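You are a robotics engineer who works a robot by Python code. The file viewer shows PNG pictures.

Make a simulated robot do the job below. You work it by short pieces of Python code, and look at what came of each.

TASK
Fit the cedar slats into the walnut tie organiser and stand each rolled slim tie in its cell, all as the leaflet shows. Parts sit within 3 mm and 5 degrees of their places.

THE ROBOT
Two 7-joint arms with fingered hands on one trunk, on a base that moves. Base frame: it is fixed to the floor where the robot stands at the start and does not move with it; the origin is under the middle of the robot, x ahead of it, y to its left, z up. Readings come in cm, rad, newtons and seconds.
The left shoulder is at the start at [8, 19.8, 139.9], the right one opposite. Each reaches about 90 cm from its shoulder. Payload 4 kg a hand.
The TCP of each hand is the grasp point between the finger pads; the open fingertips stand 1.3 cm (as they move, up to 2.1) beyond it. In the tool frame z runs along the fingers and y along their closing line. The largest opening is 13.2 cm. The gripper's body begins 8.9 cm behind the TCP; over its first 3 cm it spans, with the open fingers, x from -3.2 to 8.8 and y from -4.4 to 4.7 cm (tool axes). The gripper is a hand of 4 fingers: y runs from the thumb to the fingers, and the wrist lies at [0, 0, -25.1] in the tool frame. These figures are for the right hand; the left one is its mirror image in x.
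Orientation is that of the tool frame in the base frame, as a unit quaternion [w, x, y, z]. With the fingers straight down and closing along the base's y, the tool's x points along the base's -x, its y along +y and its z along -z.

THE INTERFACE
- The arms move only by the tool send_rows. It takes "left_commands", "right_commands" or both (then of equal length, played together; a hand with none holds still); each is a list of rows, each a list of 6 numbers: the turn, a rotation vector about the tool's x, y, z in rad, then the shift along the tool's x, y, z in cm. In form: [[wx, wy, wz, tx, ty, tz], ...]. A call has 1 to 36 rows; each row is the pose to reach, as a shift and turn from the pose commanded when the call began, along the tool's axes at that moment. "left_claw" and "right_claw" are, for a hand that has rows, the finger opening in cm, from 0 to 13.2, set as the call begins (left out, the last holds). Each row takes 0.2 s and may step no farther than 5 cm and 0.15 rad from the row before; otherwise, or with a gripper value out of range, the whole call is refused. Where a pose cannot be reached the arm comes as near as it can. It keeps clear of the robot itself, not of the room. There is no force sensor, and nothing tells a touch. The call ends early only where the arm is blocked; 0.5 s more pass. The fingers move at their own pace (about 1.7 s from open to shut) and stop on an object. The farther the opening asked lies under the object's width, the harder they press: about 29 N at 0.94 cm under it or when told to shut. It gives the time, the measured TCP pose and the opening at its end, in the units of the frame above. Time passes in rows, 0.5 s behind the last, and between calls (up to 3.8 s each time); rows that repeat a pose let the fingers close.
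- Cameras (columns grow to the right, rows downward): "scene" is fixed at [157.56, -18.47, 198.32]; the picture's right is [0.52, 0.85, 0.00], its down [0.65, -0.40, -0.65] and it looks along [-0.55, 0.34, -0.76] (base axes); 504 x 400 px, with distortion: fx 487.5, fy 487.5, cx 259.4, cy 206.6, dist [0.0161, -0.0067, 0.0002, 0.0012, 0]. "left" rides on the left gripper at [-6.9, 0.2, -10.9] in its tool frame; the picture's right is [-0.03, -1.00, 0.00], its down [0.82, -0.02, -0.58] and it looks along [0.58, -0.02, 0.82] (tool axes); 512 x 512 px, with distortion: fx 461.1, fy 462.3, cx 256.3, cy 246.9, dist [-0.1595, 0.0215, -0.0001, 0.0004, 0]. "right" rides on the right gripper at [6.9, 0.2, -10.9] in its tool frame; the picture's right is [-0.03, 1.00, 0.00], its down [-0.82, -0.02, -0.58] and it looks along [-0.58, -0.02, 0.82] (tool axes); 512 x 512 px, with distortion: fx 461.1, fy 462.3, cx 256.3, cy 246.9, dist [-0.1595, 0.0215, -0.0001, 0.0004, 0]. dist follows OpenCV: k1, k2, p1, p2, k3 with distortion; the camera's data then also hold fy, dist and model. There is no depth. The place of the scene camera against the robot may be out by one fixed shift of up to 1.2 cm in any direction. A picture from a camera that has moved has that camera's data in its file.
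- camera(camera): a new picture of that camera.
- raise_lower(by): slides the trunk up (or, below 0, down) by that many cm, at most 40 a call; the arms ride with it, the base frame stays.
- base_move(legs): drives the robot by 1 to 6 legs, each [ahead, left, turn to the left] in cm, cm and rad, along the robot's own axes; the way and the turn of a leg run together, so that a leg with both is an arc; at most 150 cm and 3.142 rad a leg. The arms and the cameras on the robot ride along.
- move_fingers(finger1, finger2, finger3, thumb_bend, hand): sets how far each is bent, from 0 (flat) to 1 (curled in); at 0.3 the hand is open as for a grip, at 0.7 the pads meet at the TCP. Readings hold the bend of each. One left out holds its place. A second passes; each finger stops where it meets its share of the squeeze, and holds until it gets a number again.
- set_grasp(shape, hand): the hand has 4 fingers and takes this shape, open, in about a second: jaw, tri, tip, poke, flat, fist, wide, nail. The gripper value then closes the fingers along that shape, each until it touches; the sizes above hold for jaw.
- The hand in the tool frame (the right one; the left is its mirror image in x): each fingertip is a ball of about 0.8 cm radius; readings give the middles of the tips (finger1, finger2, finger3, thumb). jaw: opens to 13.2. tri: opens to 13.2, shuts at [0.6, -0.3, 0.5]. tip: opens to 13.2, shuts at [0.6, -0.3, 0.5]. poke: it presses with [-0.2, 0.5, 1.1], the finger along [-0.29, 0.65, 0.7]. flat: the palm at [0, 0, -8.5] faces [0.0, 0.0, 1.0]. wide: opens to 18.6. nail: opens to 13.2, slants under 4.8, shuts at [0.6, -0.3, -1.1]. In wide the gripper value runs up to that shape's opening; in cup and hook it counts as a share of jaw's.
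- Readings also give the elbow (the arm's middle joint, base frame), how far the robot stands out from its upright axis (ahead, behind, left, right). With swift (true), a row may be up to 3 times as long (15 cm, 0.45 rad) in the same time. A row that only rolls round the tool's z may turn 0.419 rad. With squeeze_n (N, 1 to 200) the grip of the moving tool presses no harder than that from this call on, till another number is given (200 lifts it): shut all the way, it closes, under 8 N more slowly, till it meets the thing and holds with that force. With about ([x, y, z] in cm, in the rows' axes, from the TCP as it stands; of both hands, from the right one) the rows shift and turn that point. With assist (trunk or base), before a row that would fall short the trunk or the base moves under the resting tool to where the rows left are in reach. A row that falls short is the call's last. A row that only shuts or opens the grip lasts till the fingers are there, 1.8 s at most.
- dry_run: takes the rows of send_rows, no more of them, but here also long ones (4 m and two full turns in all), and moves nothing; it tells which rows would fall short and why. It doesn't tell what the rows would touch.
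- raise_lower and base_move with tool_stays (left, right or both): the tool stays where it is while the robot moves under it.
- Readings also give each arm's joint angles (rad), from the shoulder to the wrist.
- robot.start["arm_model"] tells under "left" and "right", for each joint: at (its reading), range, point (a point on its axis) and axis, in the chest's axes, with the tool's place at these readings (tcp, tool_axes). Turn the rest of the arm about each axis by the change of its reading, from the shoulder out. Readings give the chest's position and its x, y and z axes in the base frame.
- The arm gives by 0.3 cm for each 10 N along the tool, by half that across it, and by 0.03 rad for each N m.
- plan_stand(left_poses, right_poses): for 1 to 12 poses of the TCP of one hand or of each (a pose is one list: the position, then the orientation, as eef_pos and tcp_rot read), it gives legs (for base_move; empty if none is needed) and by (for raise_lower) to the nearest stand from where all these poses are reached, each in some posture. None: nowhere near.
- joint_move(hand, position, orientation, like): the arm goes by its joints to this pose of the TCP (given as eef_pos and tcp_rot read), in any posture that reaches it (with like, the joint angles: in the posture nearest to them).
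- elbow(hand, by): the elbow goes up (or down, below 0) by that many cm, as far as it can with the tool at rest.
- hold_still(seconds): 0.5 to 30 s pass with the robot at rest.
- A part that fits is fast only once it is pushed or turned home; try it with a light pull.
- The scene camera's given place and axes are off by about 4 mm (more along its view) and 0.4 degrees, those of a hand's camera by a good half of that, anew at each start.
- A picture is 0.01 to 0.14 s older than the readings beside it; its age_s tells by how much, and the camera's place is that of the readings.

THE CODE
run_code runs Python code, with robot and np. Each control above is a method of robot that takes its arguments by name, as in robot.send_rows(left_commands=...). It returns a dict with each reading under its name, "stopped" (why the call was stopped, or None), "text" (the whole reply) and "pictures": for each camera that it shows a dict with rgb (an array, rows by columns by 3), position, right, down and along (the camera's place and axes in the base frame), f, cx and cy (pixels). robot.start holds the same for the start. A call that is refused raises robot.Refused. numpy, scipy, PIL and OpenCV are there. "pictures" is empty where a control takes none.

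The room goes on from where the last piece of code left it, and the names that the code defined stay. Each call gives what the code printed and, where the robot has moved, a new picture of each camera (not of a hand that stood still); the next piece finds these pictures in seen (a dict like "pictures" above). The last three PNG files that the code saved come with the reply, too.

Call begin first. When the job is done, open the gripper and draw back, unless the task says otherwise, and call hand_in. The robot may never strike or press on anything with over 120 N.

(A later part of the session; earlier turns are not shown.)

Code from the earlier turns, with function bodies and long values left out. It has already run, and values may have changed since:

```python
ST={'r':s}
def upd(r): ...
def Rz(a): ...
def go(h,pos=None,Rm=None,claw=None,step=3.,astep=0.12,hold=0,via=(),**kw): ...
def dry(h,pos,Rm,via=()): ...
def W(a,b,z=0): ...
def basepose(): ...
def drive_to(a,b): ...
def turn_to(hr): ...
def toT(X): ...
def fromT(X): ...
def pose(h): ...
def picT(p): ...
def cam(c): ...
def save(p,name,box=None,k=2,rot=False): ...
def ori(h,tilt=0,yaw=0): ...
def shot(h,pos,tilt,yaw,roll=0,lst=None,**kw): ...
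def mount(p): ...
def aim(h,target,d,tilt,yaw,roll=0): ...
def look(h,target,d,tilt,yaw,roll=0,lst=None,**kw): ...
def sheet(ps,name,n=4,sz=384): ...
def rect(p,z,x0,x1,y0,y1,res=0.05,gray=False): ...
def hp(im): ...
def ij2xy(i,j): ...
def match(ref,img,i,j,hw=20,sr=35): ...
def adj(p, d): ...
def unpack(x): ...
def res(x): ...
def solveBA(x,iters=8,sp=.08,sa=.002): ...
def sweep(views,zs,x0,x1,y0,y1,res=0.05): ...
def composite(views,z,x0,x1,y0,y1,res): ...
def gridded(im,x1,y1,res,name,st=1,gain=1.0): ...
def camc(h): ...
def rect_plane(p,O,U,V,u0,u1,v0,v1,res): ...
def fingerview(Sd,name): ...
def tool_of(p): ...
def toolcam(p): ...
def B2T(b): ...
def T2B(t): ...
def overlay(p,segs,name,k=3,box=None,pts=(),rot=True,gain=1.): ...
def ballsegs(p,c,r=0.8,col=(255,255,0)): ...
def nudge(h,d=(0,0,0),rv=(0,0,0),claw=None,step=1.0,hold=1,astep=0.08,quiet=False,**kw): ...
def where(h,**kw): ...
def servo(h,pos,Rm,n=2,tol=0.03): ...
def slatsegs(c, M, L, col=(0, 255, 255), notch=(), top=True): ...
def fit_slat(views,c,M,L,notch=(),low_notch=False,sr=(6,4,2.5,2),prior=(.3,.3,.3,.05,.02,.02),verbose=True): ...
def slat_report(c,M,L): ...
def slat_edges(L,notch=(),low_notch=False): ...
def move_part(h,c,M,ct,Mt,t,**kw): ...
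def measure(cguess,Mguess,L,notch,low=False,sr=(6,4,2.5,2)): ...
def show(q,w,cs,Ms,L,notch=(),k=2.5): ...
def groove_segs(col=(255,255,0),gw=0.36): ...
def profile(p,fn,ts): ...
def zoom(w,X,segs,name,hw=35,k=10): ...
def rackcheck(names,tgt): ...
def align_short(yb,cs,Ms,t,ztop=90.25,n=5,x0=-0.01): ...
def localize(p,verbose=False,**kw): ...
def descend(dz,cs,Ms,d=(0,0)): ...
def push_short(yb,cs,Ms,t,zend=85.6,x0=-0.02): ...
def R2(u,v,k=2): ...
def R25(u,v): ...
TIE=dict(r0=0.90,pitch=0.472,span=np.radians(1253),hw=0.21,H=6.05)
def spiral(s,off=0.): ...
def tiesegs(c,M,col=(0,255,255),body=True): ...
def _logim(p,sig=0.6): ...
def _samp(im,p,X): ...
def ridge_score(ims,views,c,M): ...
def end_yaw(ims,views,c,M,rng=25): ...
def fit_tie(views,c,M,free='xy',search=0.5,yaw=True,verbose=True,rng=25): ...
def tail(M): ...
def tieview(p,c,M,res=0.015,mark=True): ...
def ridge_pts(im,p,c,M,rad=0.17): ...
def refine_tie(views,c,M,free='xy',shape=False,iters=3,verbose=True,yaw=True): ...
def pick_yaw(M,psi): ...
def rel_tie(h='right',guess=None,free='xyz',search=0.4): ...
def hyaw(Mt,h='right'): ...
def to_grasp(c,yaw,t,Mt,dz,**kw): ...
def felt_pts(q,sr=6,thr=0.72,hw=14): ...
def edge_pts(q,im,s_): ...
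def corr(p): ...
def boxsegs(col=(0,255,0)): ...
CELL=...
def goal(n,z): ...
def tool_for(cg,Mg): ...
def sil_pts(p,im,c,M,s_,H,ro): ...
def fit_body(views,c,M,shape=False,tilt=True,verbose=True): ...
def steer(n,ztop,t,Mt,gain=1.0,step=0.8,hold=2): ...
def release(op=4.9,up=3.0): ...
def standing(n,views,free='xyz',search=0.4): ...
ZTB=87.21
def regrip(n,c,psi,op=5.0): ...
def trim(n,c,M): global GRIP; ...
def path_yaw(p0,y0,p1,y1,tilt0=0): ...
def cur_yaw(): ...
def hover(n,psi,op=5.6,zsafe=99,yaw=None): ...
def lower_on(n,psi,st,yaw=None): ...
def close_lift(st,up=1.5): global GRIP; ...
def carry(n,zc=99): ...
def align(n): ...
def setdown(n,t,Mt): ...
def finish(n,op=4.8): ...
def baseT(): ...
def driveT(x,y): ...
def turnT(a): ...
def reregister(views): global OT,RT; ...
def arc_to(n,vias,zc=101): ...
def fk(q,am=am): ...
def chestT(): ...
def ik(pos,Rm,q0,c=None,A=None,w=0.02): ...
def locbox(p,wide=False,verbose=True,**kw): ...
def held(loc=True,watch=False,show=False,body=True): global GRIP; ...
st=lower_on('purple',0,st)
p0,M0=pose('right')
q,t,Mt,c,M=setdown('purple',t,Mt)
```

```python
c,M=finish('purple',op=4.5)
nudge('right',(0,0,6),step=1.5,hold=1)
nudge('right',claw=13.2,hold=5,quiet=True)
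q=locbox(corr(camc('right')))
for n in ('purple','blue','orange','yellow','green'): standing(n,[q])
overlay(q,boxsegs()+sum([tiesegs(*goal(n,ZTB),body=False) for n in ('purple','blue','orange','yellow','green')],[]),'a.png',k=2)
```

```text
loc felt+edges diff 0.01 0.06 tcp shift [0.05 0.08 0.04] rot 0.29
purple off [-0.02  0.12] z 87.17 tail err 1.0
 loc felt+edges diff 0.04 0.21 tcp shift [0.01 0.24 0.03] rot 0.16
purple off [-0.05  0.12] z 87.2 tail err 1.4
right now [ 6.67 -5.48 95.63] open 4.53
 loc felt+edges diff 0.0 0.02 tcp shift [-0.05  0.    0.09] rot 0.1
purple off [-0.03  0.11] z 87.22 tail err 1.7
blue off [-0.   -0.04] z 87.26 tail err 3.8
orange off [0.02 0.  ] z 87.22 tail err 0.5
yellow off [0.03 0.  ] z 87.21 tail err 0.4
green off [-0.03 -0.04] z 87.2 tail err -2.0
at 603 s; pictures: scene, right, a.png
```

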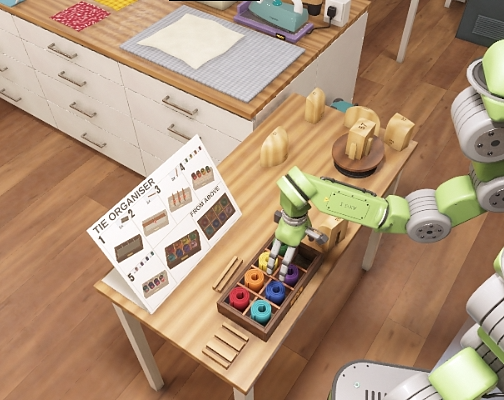

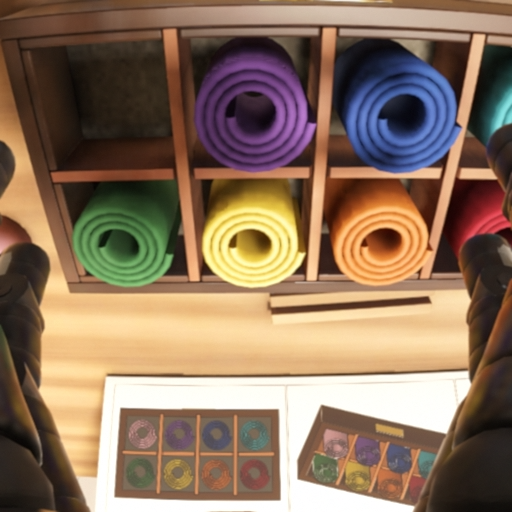

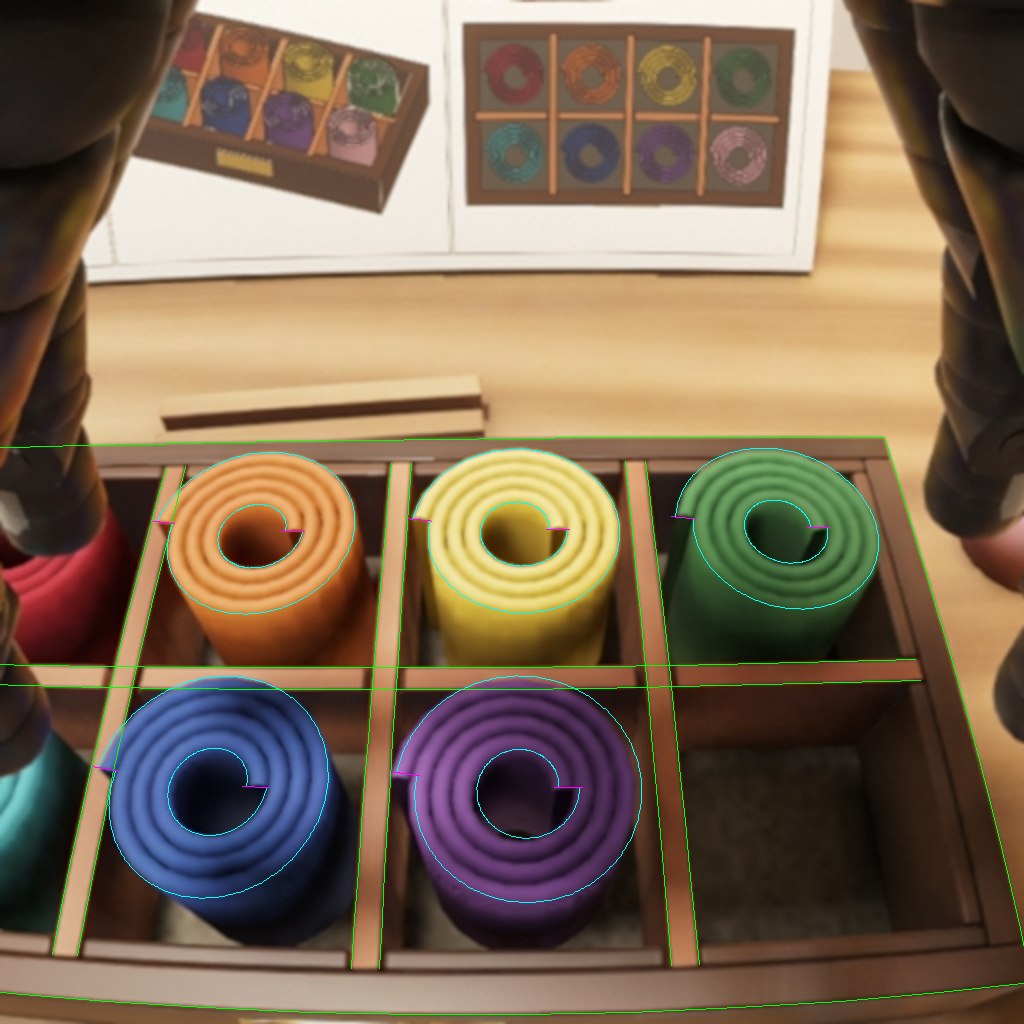

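```python
nudge('right',(0,0,3.5),claw=5.6,step=1.5,hold=3,quiet=True)
st=hover('pink',90)
```

```text
pick yaw 35.09602024115273 every row is in reach
right fingertips at the last pose, as now bent (base frame): [[87.2, 39.0, 85.4], [85.5, 35.8, 85.4], [79.7, 39.2, 85.4], [81.0, 42.6, 85.4]]
right at [ 17.95 -23.56  91.57] err [0.25 0.1  0.12] ang 0.57 open 5.53
[0.447, -0.253, 1.0, 1.004, 2.377, 2.183, 0.161] [-13.11 -22.69 114.85]
TIE [ 17.71 -23.88  86.13] tail 28.2 tilt [0. 0.] n [130] med 0.005 ends [[0.0, 0.4], [-1.4, 3.5]]
  tie-tcp [-0.13 -0.33 -5.53] hand yaw 35.7
at 608 s; pictures: scene, right, a.png
```

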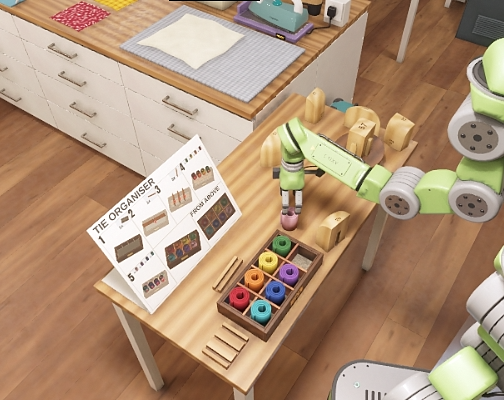

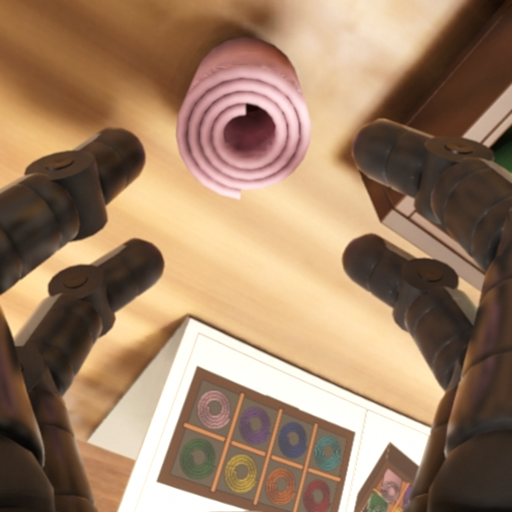

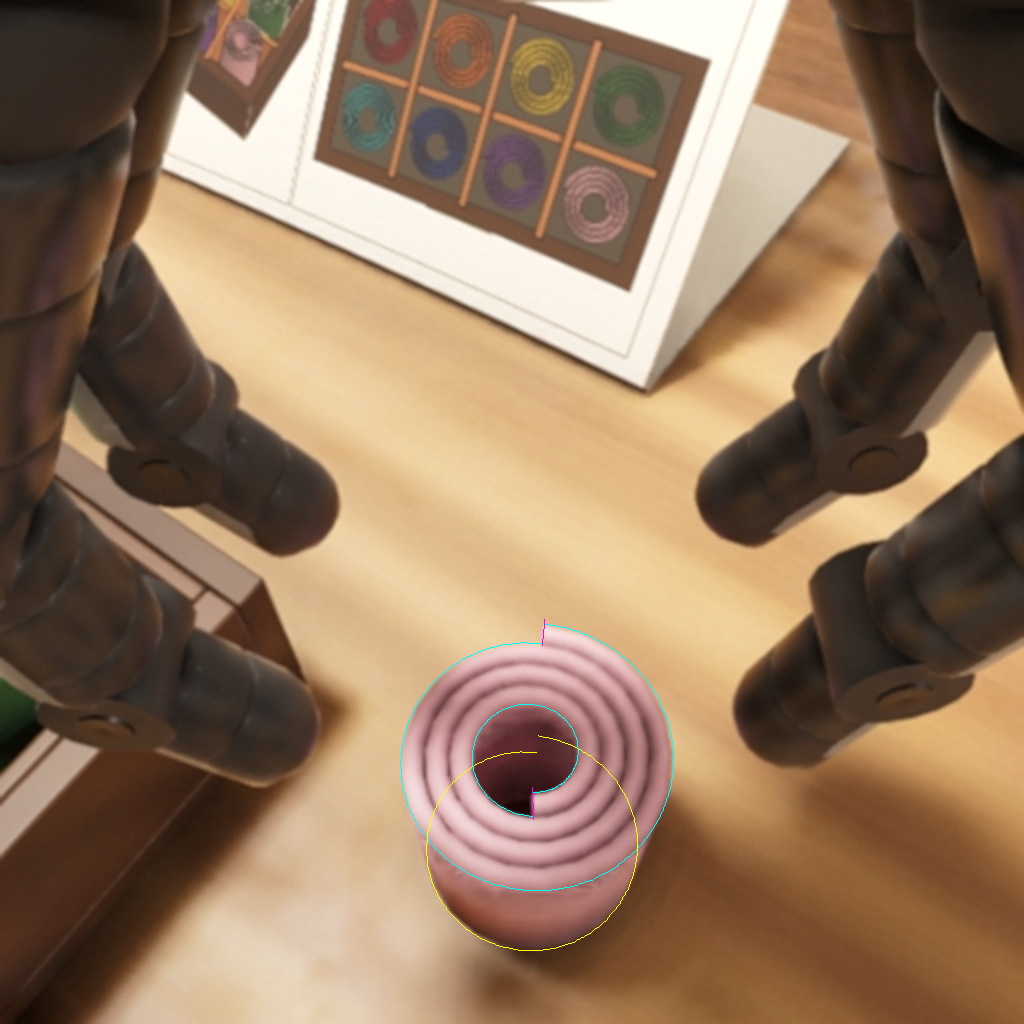

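```python
st=lower_on('pink',90,st)
```

```text
TIE [ 17.64 -23.93  86.01] tail 28.2 tilt [0. 0.] n [130] med 0.005 ends [[0.0, 0.4], [-0.3, 2.4]]
  tie-tcp [-0.07 -0.02 -2.3 ] hand yaw 35.6
TIE [ 17.7  -23.88  85.99] tail 28.2 tilt [0. 0.] n [130] med 0.007 ends [[-0.0, 0.4], [0.1, 1.9]]
  tie-tcp [0.06 0.03 0.13] hand yaw 35.9
at 610 s; pictures: scene, right, a.png
```

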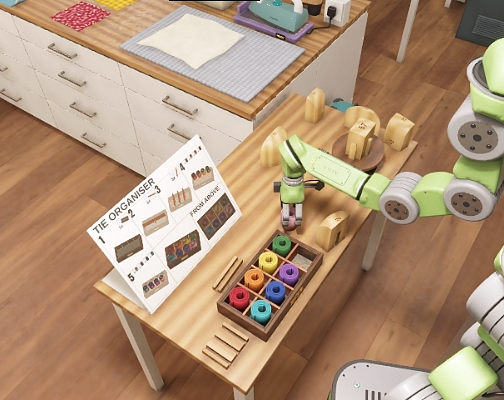

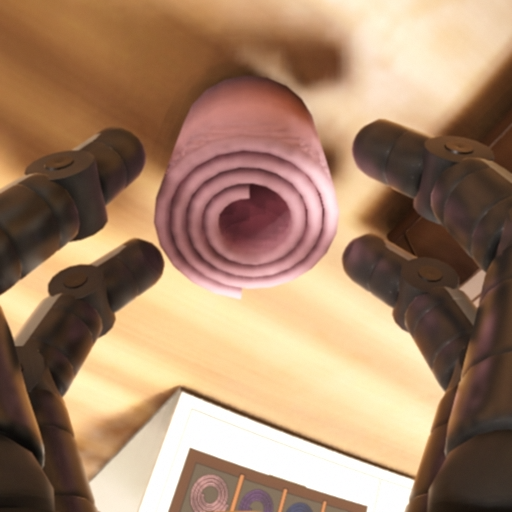

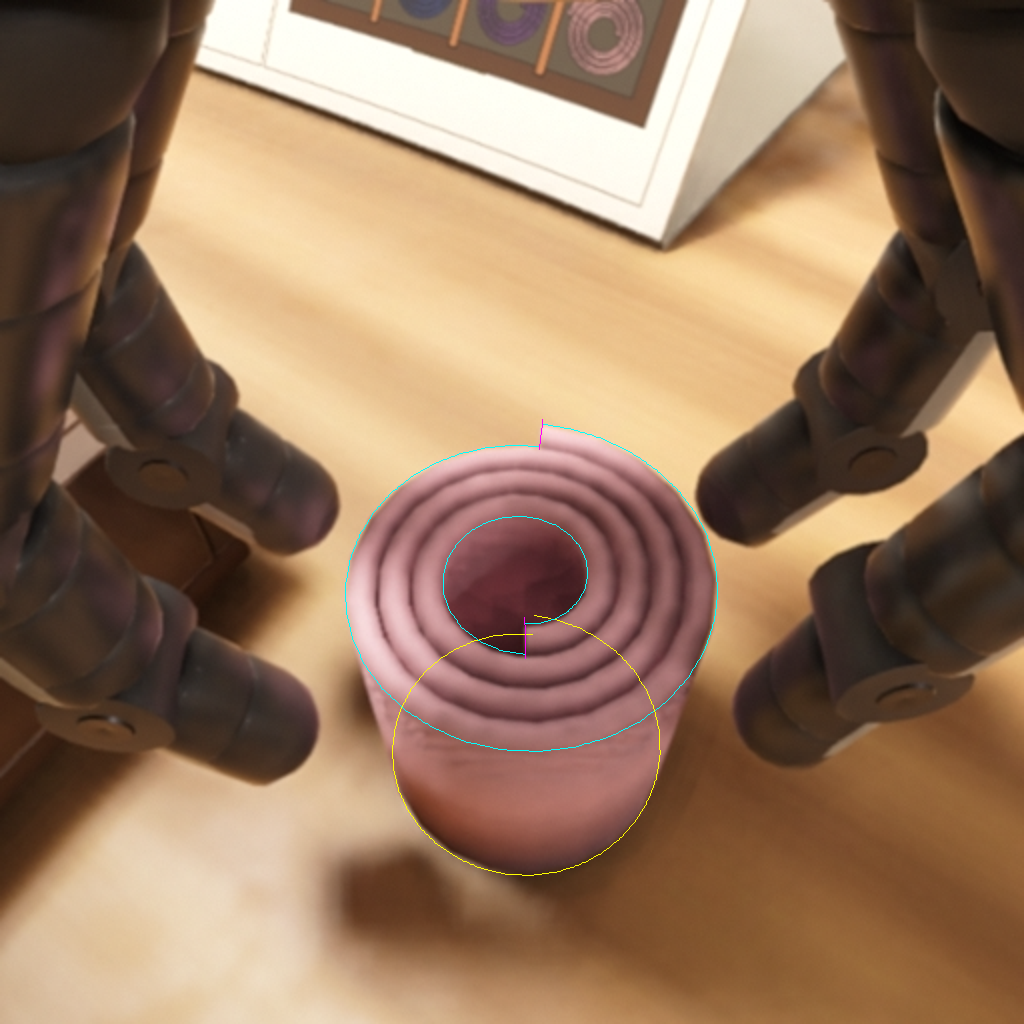

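```python
q,t,Mt,c,M=close_lift(st)
```

```text
right now [ 17.65 -24.04  85.91] open 3.88
[[1.79, 2.55, 0.51], [-1.81, 2.66, 0.49], [-1.73, -2.68, 0.49], [1.84, -2.6, 0.47]]
TIE [ 17.67 -23.89  86.06] tail 27.8 tilt [0. 0.] n [130] med 0.011 ends [[-0.0, 0.3], [0.5, 1.9]]
  tie-tcp [0.05 0.03 0.15] hand yaw 35.9
  top [  7.94 -21.73  87.62] foot [  7.96 -21.7   81.74] tail(box) 28.3 ends [[-0.1, 0.2], [0.9, 1.0]] grip [-0.07 -0.01 -0.13] hand tilt [0.08 0.13]
at 614 s; pictures: scene, right, a.png
```

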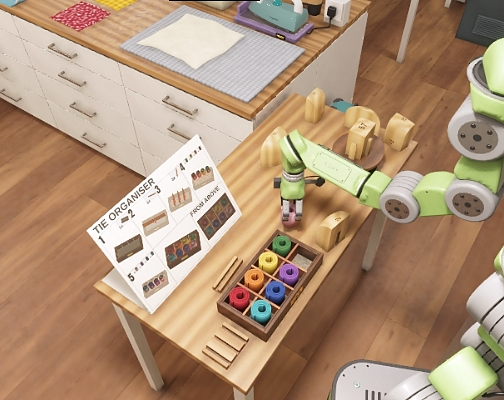

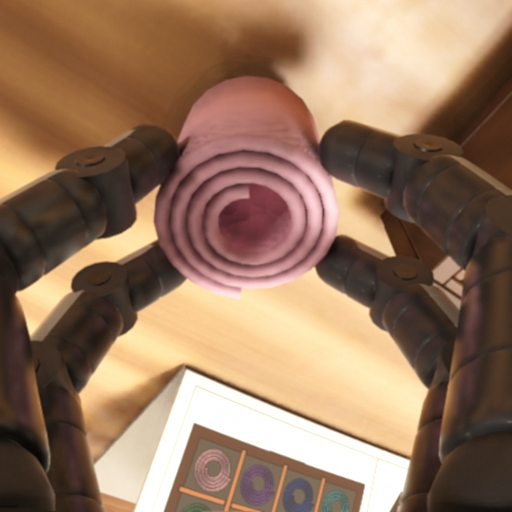

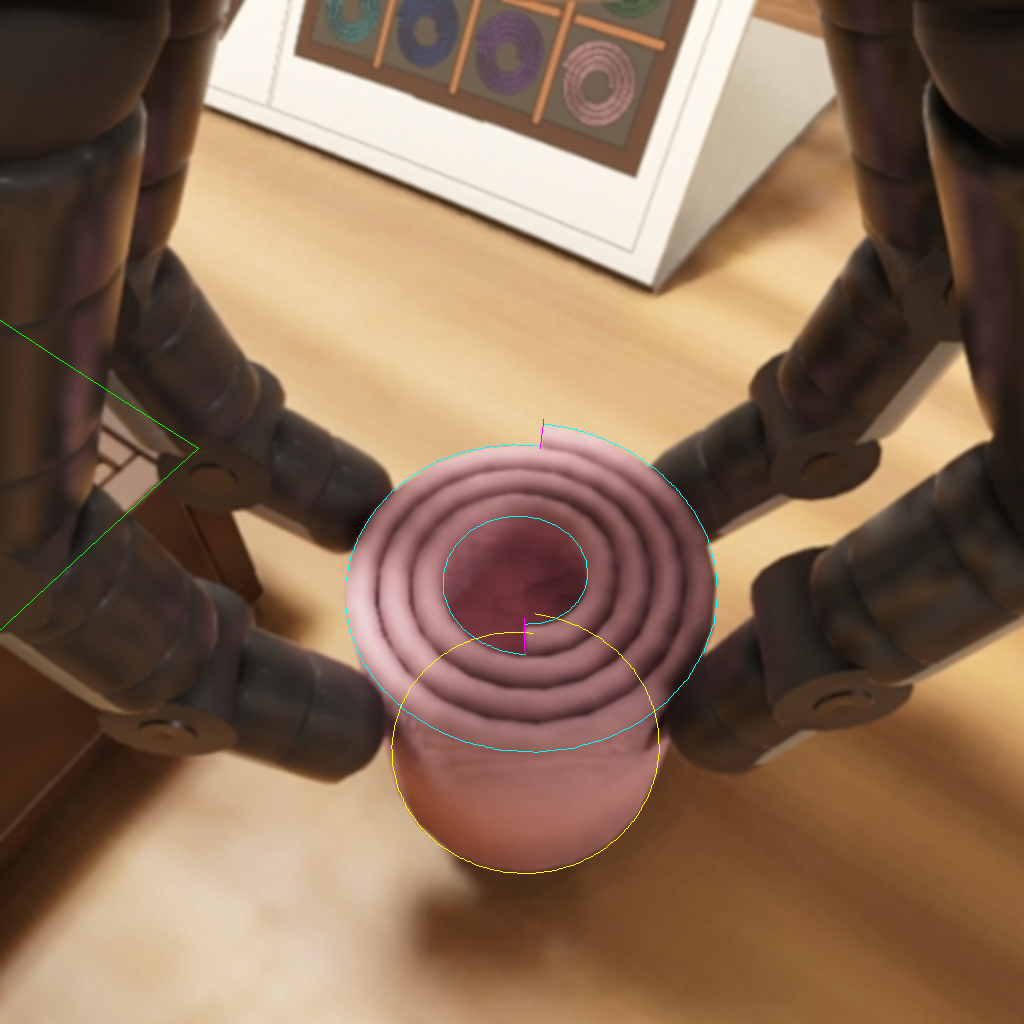

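```python
if carry('pink'): q,t,Mt,c,M=align('pink');print(CELL['pink'])
```

```text
place yaw 90.39918277450529 every row is in reach
right fingertips at the last pose, as now bent (base frame): [[100.1, 36.0, 86.5], [101.7, 32.8, 86.5], [96.8, 30.6, 86.4], [95.3, 34.0, 86.5]]
STOPPED: stopped in row 12 (right hand): the arm was blocked (arm near the robot's body); the commanded pose is now the measured one
right at [ 10.11 -16.1   99.07] err [ 3.56 -3.8   4.19] ang 17.65 open 3.76
[0.215, -0.653, 1.391, 1.215, 2.105, 2.555, -0.522]
 loc EDGES ONLY diff 0.38 2.34 tcp shift [-0.05 -0.05 -0.16] rot 0.23
  top [  0.2  -13.77  99.06] foot [  0.2  -13.83  93.18] tail(box) 65.2 ends [[0.8, 0.4], [-0.4, 2.0]] grip [-0.07  0.01 -0.12] hand tilt [-0.07 -0.37]
 loc felt+edges diff 0.0 0.0 tcp shift [-0.    0.11 -0.04] rot 0.04
  top [ -3.47 -10.08  92.15] foot [ -3.45 -10.05  86.27] tail(box) 82.4 ends [[1.2, 3.5], [-0.6, 2.3]] grip [-0.06  0.01 -0.1 ] hand tilt [0.06 0.17]
 loc felt+edges diff 0.0 0.0 tcp shift [-0.02 -0.1  -0.13] rot 0.17
  top [ -3.42 -10.16  91.98] foot [ -3.4  -10.14  86.1 ] tail(box) 82.9 ends [[1.2, 3.7], [-0.7, 2.3]] grip [-0.06  0.01 -0.11] hand tilt [0.1  0.11]
(-3.395, -10.185)
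at 622 s; pictures: scene, right, a.png
```

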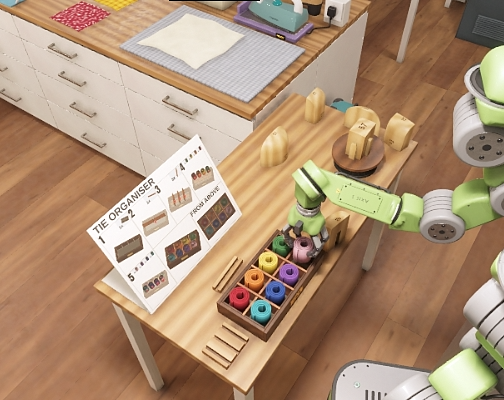

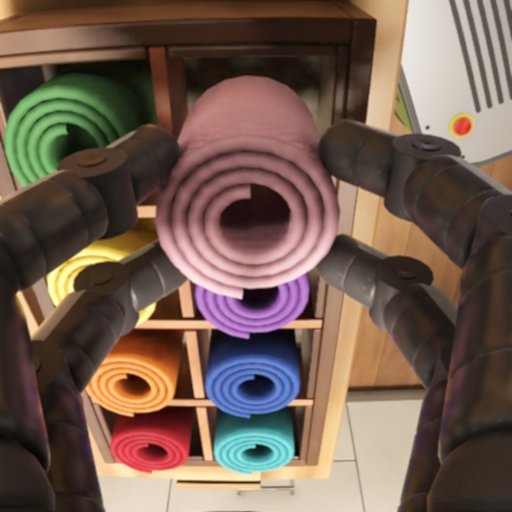

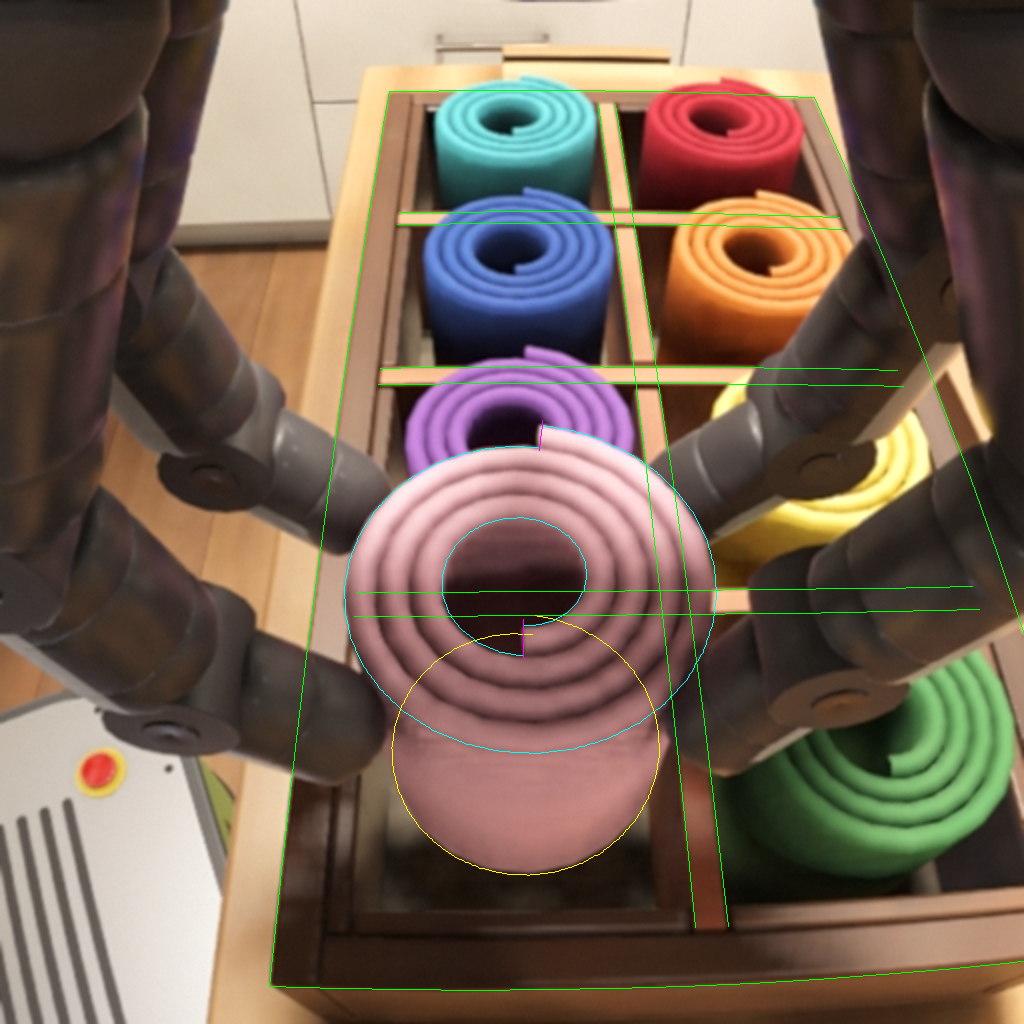

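```python
nudge('right',(0,0,3),step=1,hold=1)
p,h=basepose();d=Rz(-np.degrees(h))@(fromT([-43,-7,0])-p)
r=upd(robot.base_move(legs=[[float(d[0]),float(d[1]),0.]],tool_stays='right'));print(baseT(),pose('right')[0],r['right_joint angles'])
q,t,Mt,c,M=held(show=True)
```

```text
right now [  6.69 -12.45  95.02] open 3.76
(array([-42.71,  -6.54,   0.  ]), np.float64(24.248890237962996)) [  6.51 -12.49  95.04] [0.164, -0.531, 1.227, 1.176, 2.243, 2.388, -0.649]
 loc felt+edges diff 0.01 0.02 tcp shift [0.04 0.06 0.06] rot 0.1
  top [ -3.51 -10.2   95.05] foot [ -3.5  -10.18  89.17] tail(box) 82.9 ends [[4.9, 2.7], [-0.6, 2.4]] grip [-0.06  0.01 -0.1 ] hand tilt [0.09 0.03]
at 626 s; pictures: scene, right, left, a.png
```

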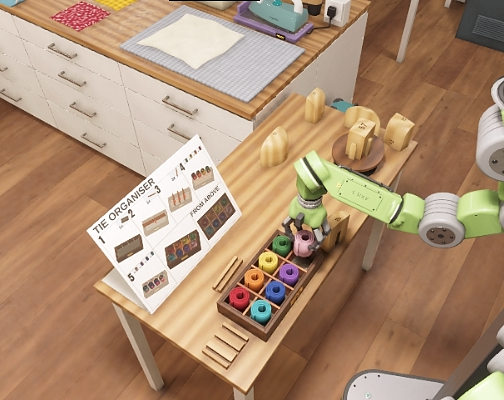

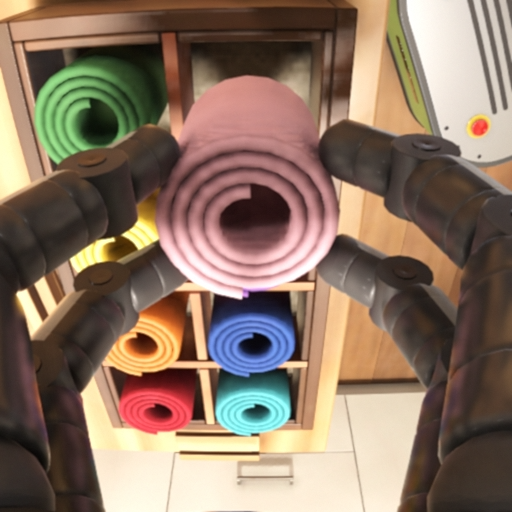

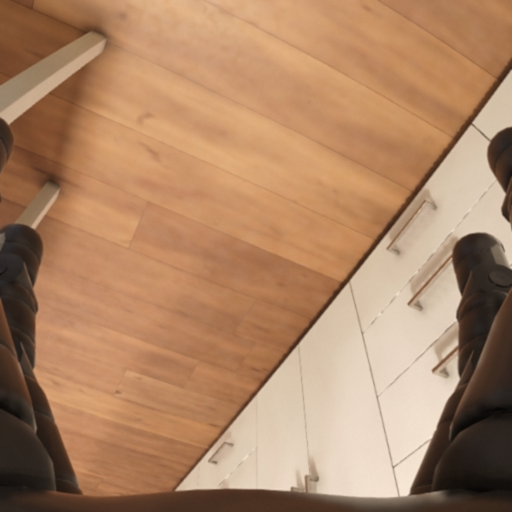

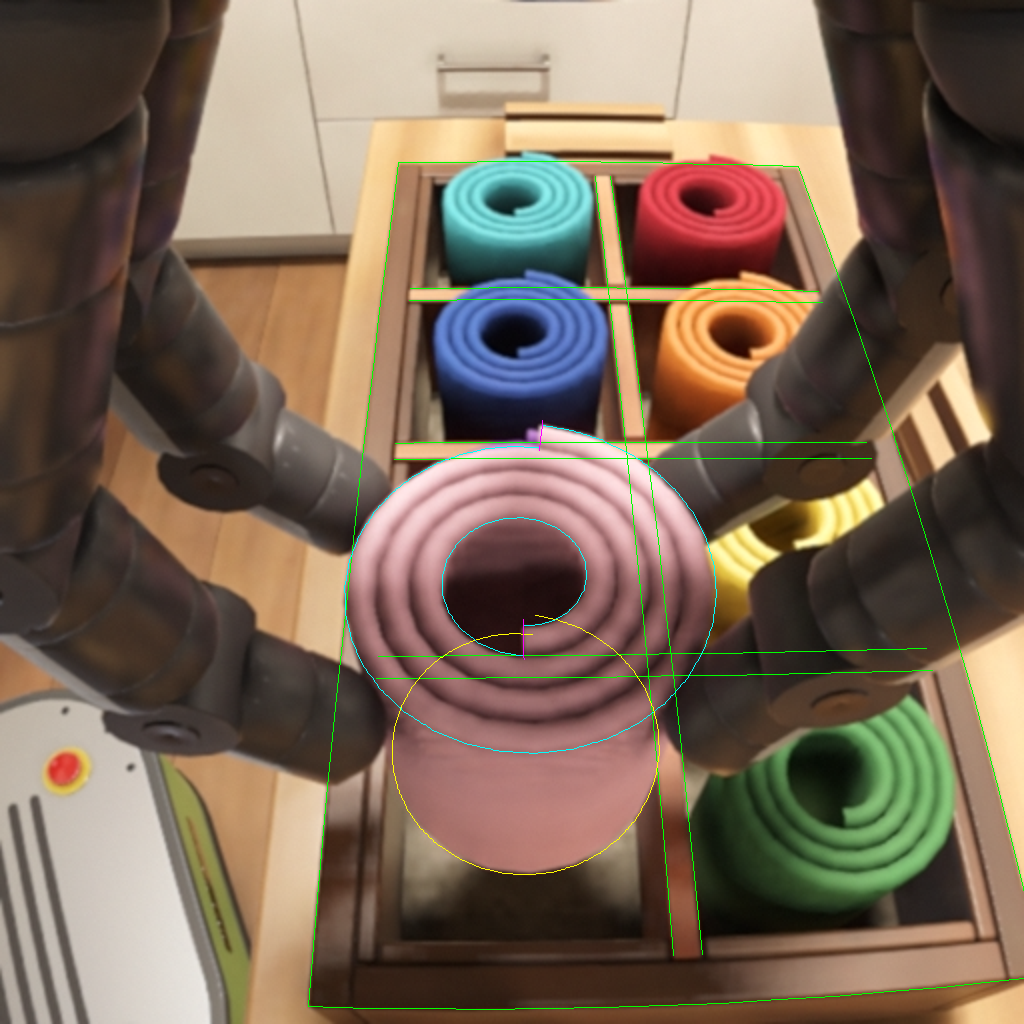

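```python
q,t,Mt,c,M=align('pink')
e=T2B(c-M[:,2]*TIE['H'])[:2]-CELL['pink']
if np.abs(e).max()<0.15: q,t,Mt,c,M=setdown('pink',t,Mt)
```

```text
loc felt+edges diff 0.01 0.03 tcp shift [0.04 0.07 0.06] rot 0.13
  top [ -3.52 -10.19  95.05] foot [ -3.5  -10.17  89.17] tail(box) 82.9 ends [[4.9, 2.7], [-0.5, 2.4]] grip [-0.06  0.01 -0.1 ] hand tilt [0.1  0.01]
 loc felt+edges diff 0.0 0.0 tcp shift [ 0.07  0.2  -0.1 ] rot 0.09
  top [ -3.32 -10.1   92.08] foot [ -3.31 -10.08  86.2 ] tail(box) 82.9 ends [[1.2, 3.5], [-0.6, 2.3]] grip [-0.06  0.   -0.11] hand tilt [0.01 0.12]
 loc felt+edges diff 0.0 0.02 tcp shift [-0.05  0.07 -0.08] rot 0.16
  top [ -3.36 -10.29  89.31] foot [ -3.36 -10.27  83.43] tail(box) 82.4 ends [[0.6, 1.4], [-0.6, 2.3]] grip [-0.06  0.   -0.11] hand tilt [-0.07  0.15]
 loc felt+edges diff 0.02 0.1 tcp shift [ 0.06  0.05 -0.1 ] rot 0.09
  top [ -3.45 -10.16  87.48] foot [ -3.47 -10.16  81.6 ] tail(box) 82.9 ends [[1.1, 3.6], [0.0, 1.0]] grip [-0.06  0.01 -0.1 ] hand tilt [-0.25 -0.12]
 loc felt+edges diff 0.01 0.11 tcp shift [ 0.08 -0.06 -0.02] rot 0.13
  top [ -3.43 -10.22  87.48] foot [ -3.43 -10.26  81.6 ] tail(box) 82.5 ends [[1.0, 3.5], [0.1, 1.0]] grip [-0.06  0.   -0.1 ] hand tilt [-0.01 -0.49]
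 loc felt+edges diff 0.01 0.08 tcp shift [-0.16  0.09 -0.05] rot 0.11
  top [ -3.38 -10.12  87.34] foot [ -3.39 -10.16  81.46] tail(box) 82.6 ends [[1.1, 3.5], [0.2, 0.9]] grip [-0.06  0.   -0.1 ] hand tilt [-0.21 -0.48]
 loc felt+edges diff 0.0 0.0 tcp shift [-0.01  0.06 -0.  ] rot 0.15
  top [ -3.39 -10.07  87.12] foot [ -3.42 -10.1   81.24] tail(box) 82.6 ends [[1.0, 3.5], [0.8, 0.9]] grip [-0.08 -0.   -0.09] hand tilt [-0.31 -0.37]
at 634 s; pictures: scene, right, a.png
```

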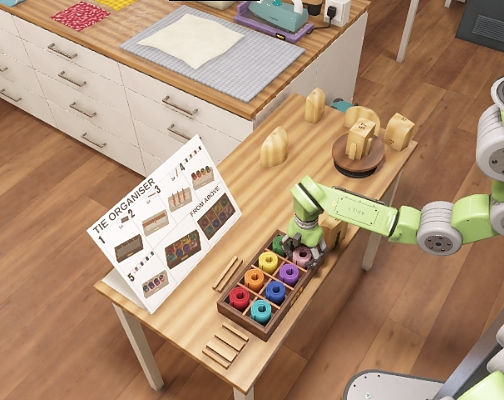

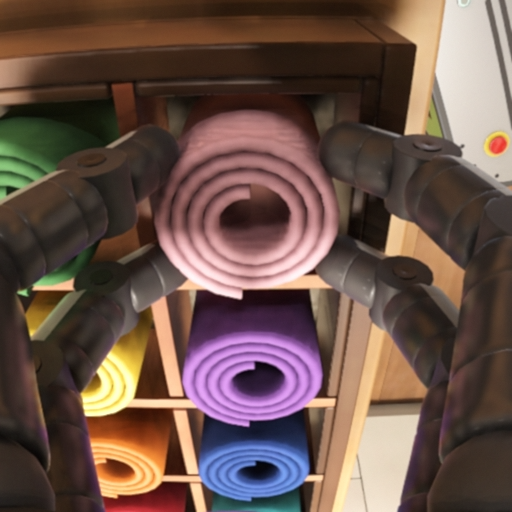

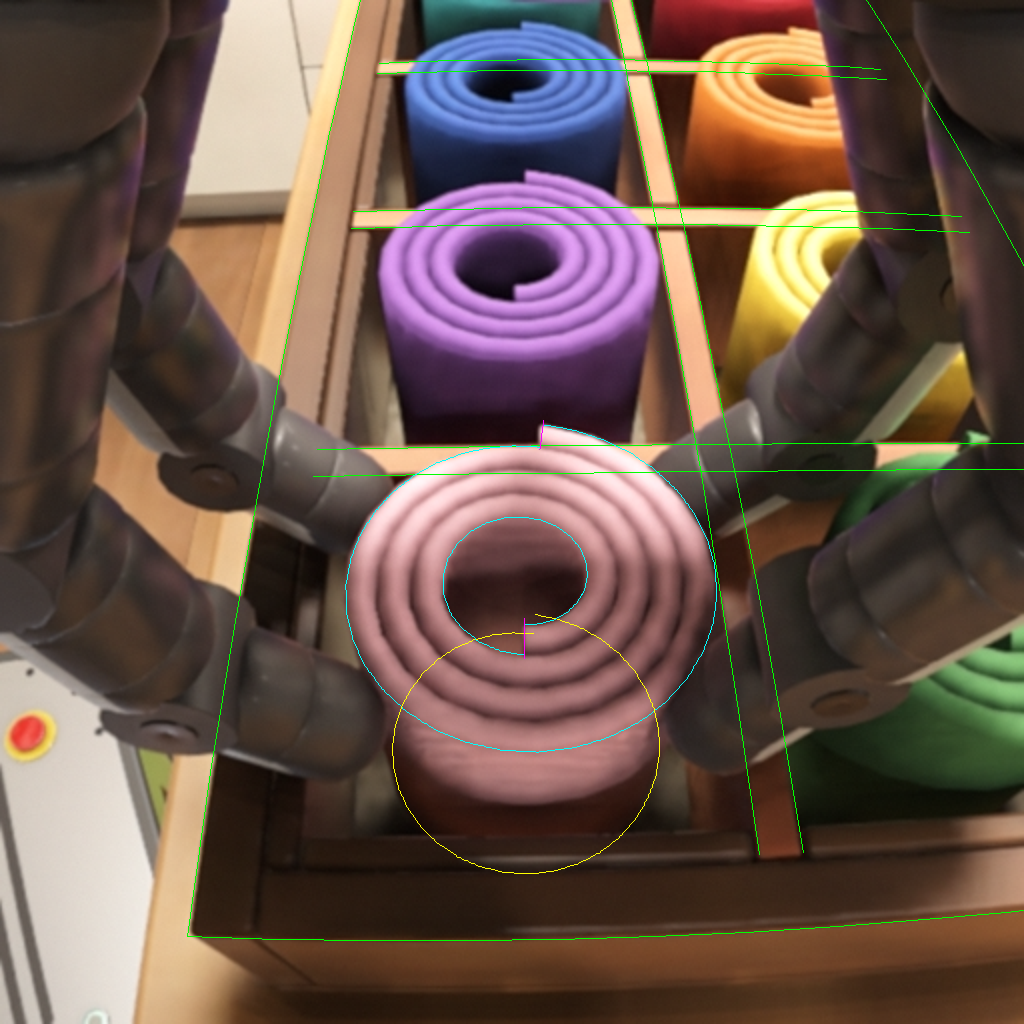

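```python
c,M=finish('pink',op=4.55)
nudge('right',(0,0,6),step=1.5,hold=1)
nudge('right',claw=13.2,hold=5,quiet=True)
q=locbox(corr(camc('right')));VA=[q]
for n in CELL: standing(n,[q])
overlay(q,boxsegs()+sum([tiesegs(*goal(n,ZTB),body=False) for n in CELL],[]),'a.png',k=2)
```

```text
loc felt+edges diff 0.0 0.0 tcp shift [ 0.01  0.13 -0.07] rot 0.19
pink off [-0.06  0.06] z 87.09 tail err -0.0
 loc felt+edges diff 0.0 0.04 tcp shift [ 0.11  0.11 -0.11] rot 0.26
pink off [-0.05  0.03] z 87.14 tail err 0.1
right now [  6.52 -12.54  95.65] open 4.59
 loc felt+edges diff 0.0 0.0 tcp shift [ 0.02 -0.   -0.08] rot 0.13
red off [-0.    0.02] z 87.2 tail err -0.4
orange off [ 0.04 -0.  ] z 87.17 tail err 2.1
yellow off [0.04 0.  ] z 87.15 tail err 0.9
green off [-0.04 -0.04] z 87.15 tail err 0.3
teal off [ 0.03 -0.09] z 87.22 tail err 1.9
blue off [ 0.04 -0.03] z 87.18 tail err 2.0
purple off [-0.02  0.13] z 87.15 tail err 2.1
pink off [-0.04  0.04] z 87.12 tail err -0.6
at 641 s; pictures: scene, right, a.png
```

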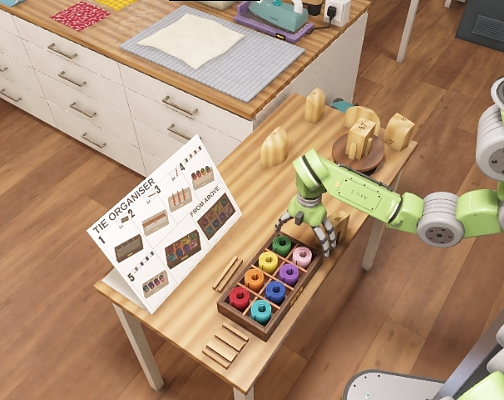

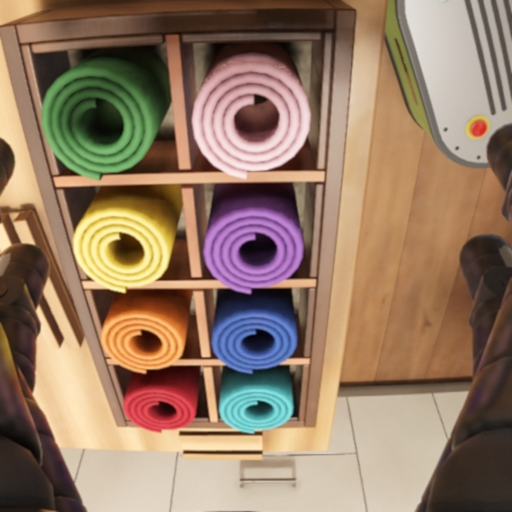

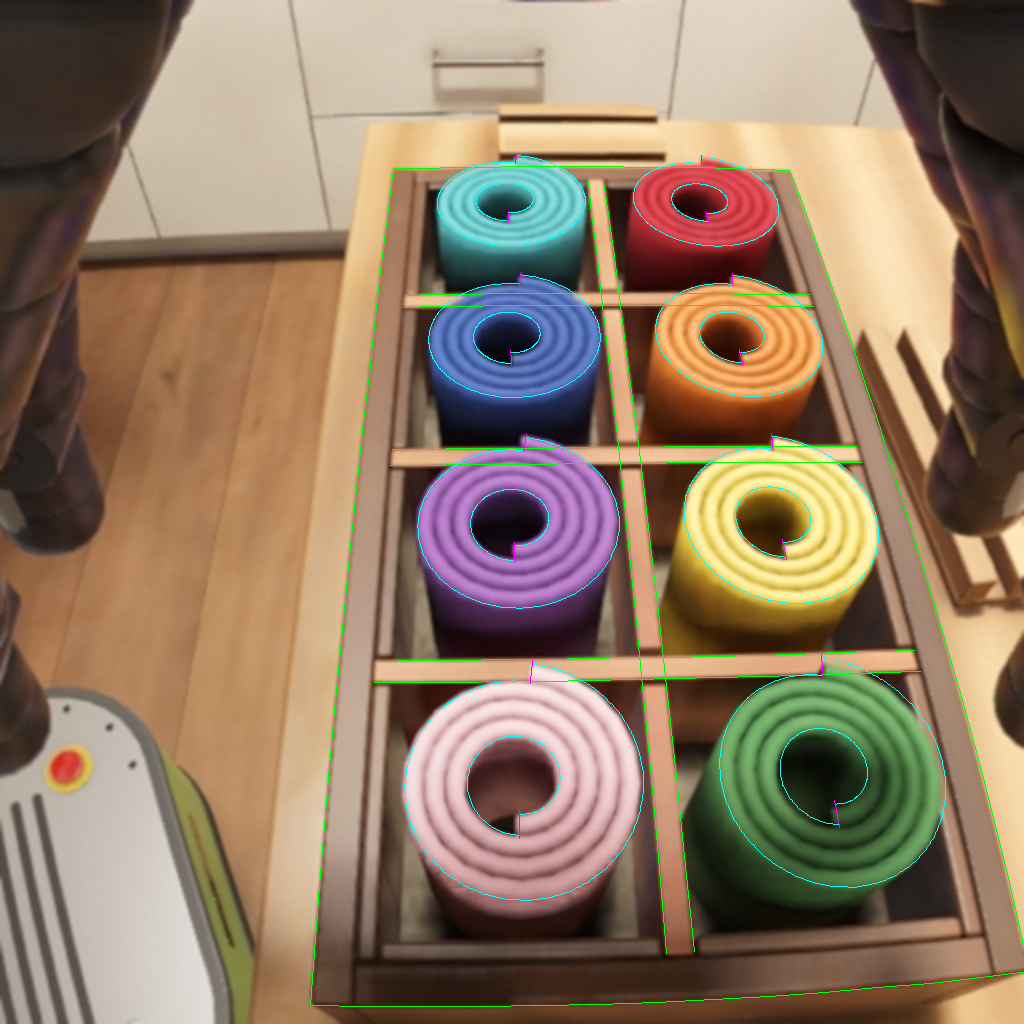

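```python
nudge('right',(0,0,4),step=1.5,hold=0,quiet=True)
for tg,d,tl,yw in [((10,-4,86),27,-22,90),((10,-2,86),30,-22,0),((10,3,86),24,-22,-60)]:
    pos,Mm=aim('right',tg,d,tl,yw);p0=pose('right')[0]
    via=[(p0+(pos-p0)*0.5,ori('right',tl/2,(cur_yaw()+yw)/2))]
    tx=dry('right',pos,Mm,via=via);print(pos,tx[:160])
    if tx.startswith('every') and pos[2]>98:
        r=go('right',pos,Mm,via=via,hold=3,step=2.)
        if r.get('stopped'): break
        VA.append(locbox(corr(camc('right'))))
for v,nm in zip(VA[1:],'abc'): overlay(v,boxsegs()+sum([tiesegs(*goal(n,ZTB),body=False) for n in CELL],[]),nm+'.png',k=2)
for n in CELL: standing(n,VA)
```

```text
[ 9.97 -8.   99.73] every row is in reach
right fingertips at the last pose, as now bent (base frame): [[103.2, 32.6, 99.9], [104.6, 29.6, 98.5], [91.1, 23.4, 98.5], [89.7, 26.6, 9
right at [ 9.86 -7.93 99.73] err [-0.1   0.07  0.  ] ang 0.3 open 13.13
 loc felt+edges diff 0.0 0.0 tcp shift [ 0.03 -0.02 -0.07] rot 0.15
[  5.31  -1.93 102.65] every row is in reach
right fingertips at the last pose, as now bent (base frame): [[108.6, 18.3, 102.8], [105.6, 17.0, 101.4], [99.4, 30.4, 101.4], [102.6, 31.
right at [  5.44  -1.75 102.57] err [ 0.13  0.17 -0.08] ang 0.46 open 13.13
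 loc felt+edges diff 0.0 0.0 tcp shift [ 0.12  0.16 -0.08] rot 0.2
[ 8.34  5.87 96.81] every row is in reach
right fingertips at the last pose, as now bent (base frame): [[101.6, 9.1, 97.1], [98.8, 11.0, 95.7], [107.5, 23.0, 95.7], [110.3, 21.0, 9
red off [0.01 0.05] z 87.18 tail err -0.0
orange off [0.04 0.01] z 87.16 tail err 1.9
yellow off [ 0.05 -0.  ] z 87.16 tail err 0.9
green off [-0.04 -0.04] z 87.17 tail err -2.2
teal off [ 0.03 -0.01] z 87.17 tail err 1.4
blue off [ 0.05 -0.01] z 87.16 tail err 1.5
purple off [-0.01  0.13] z 87.15 tail err 2.0
pink off [-0.03  0.03] z 87.17 tail err -0.0
at 647 s; pictures: scene, right, a.png, b.png
```

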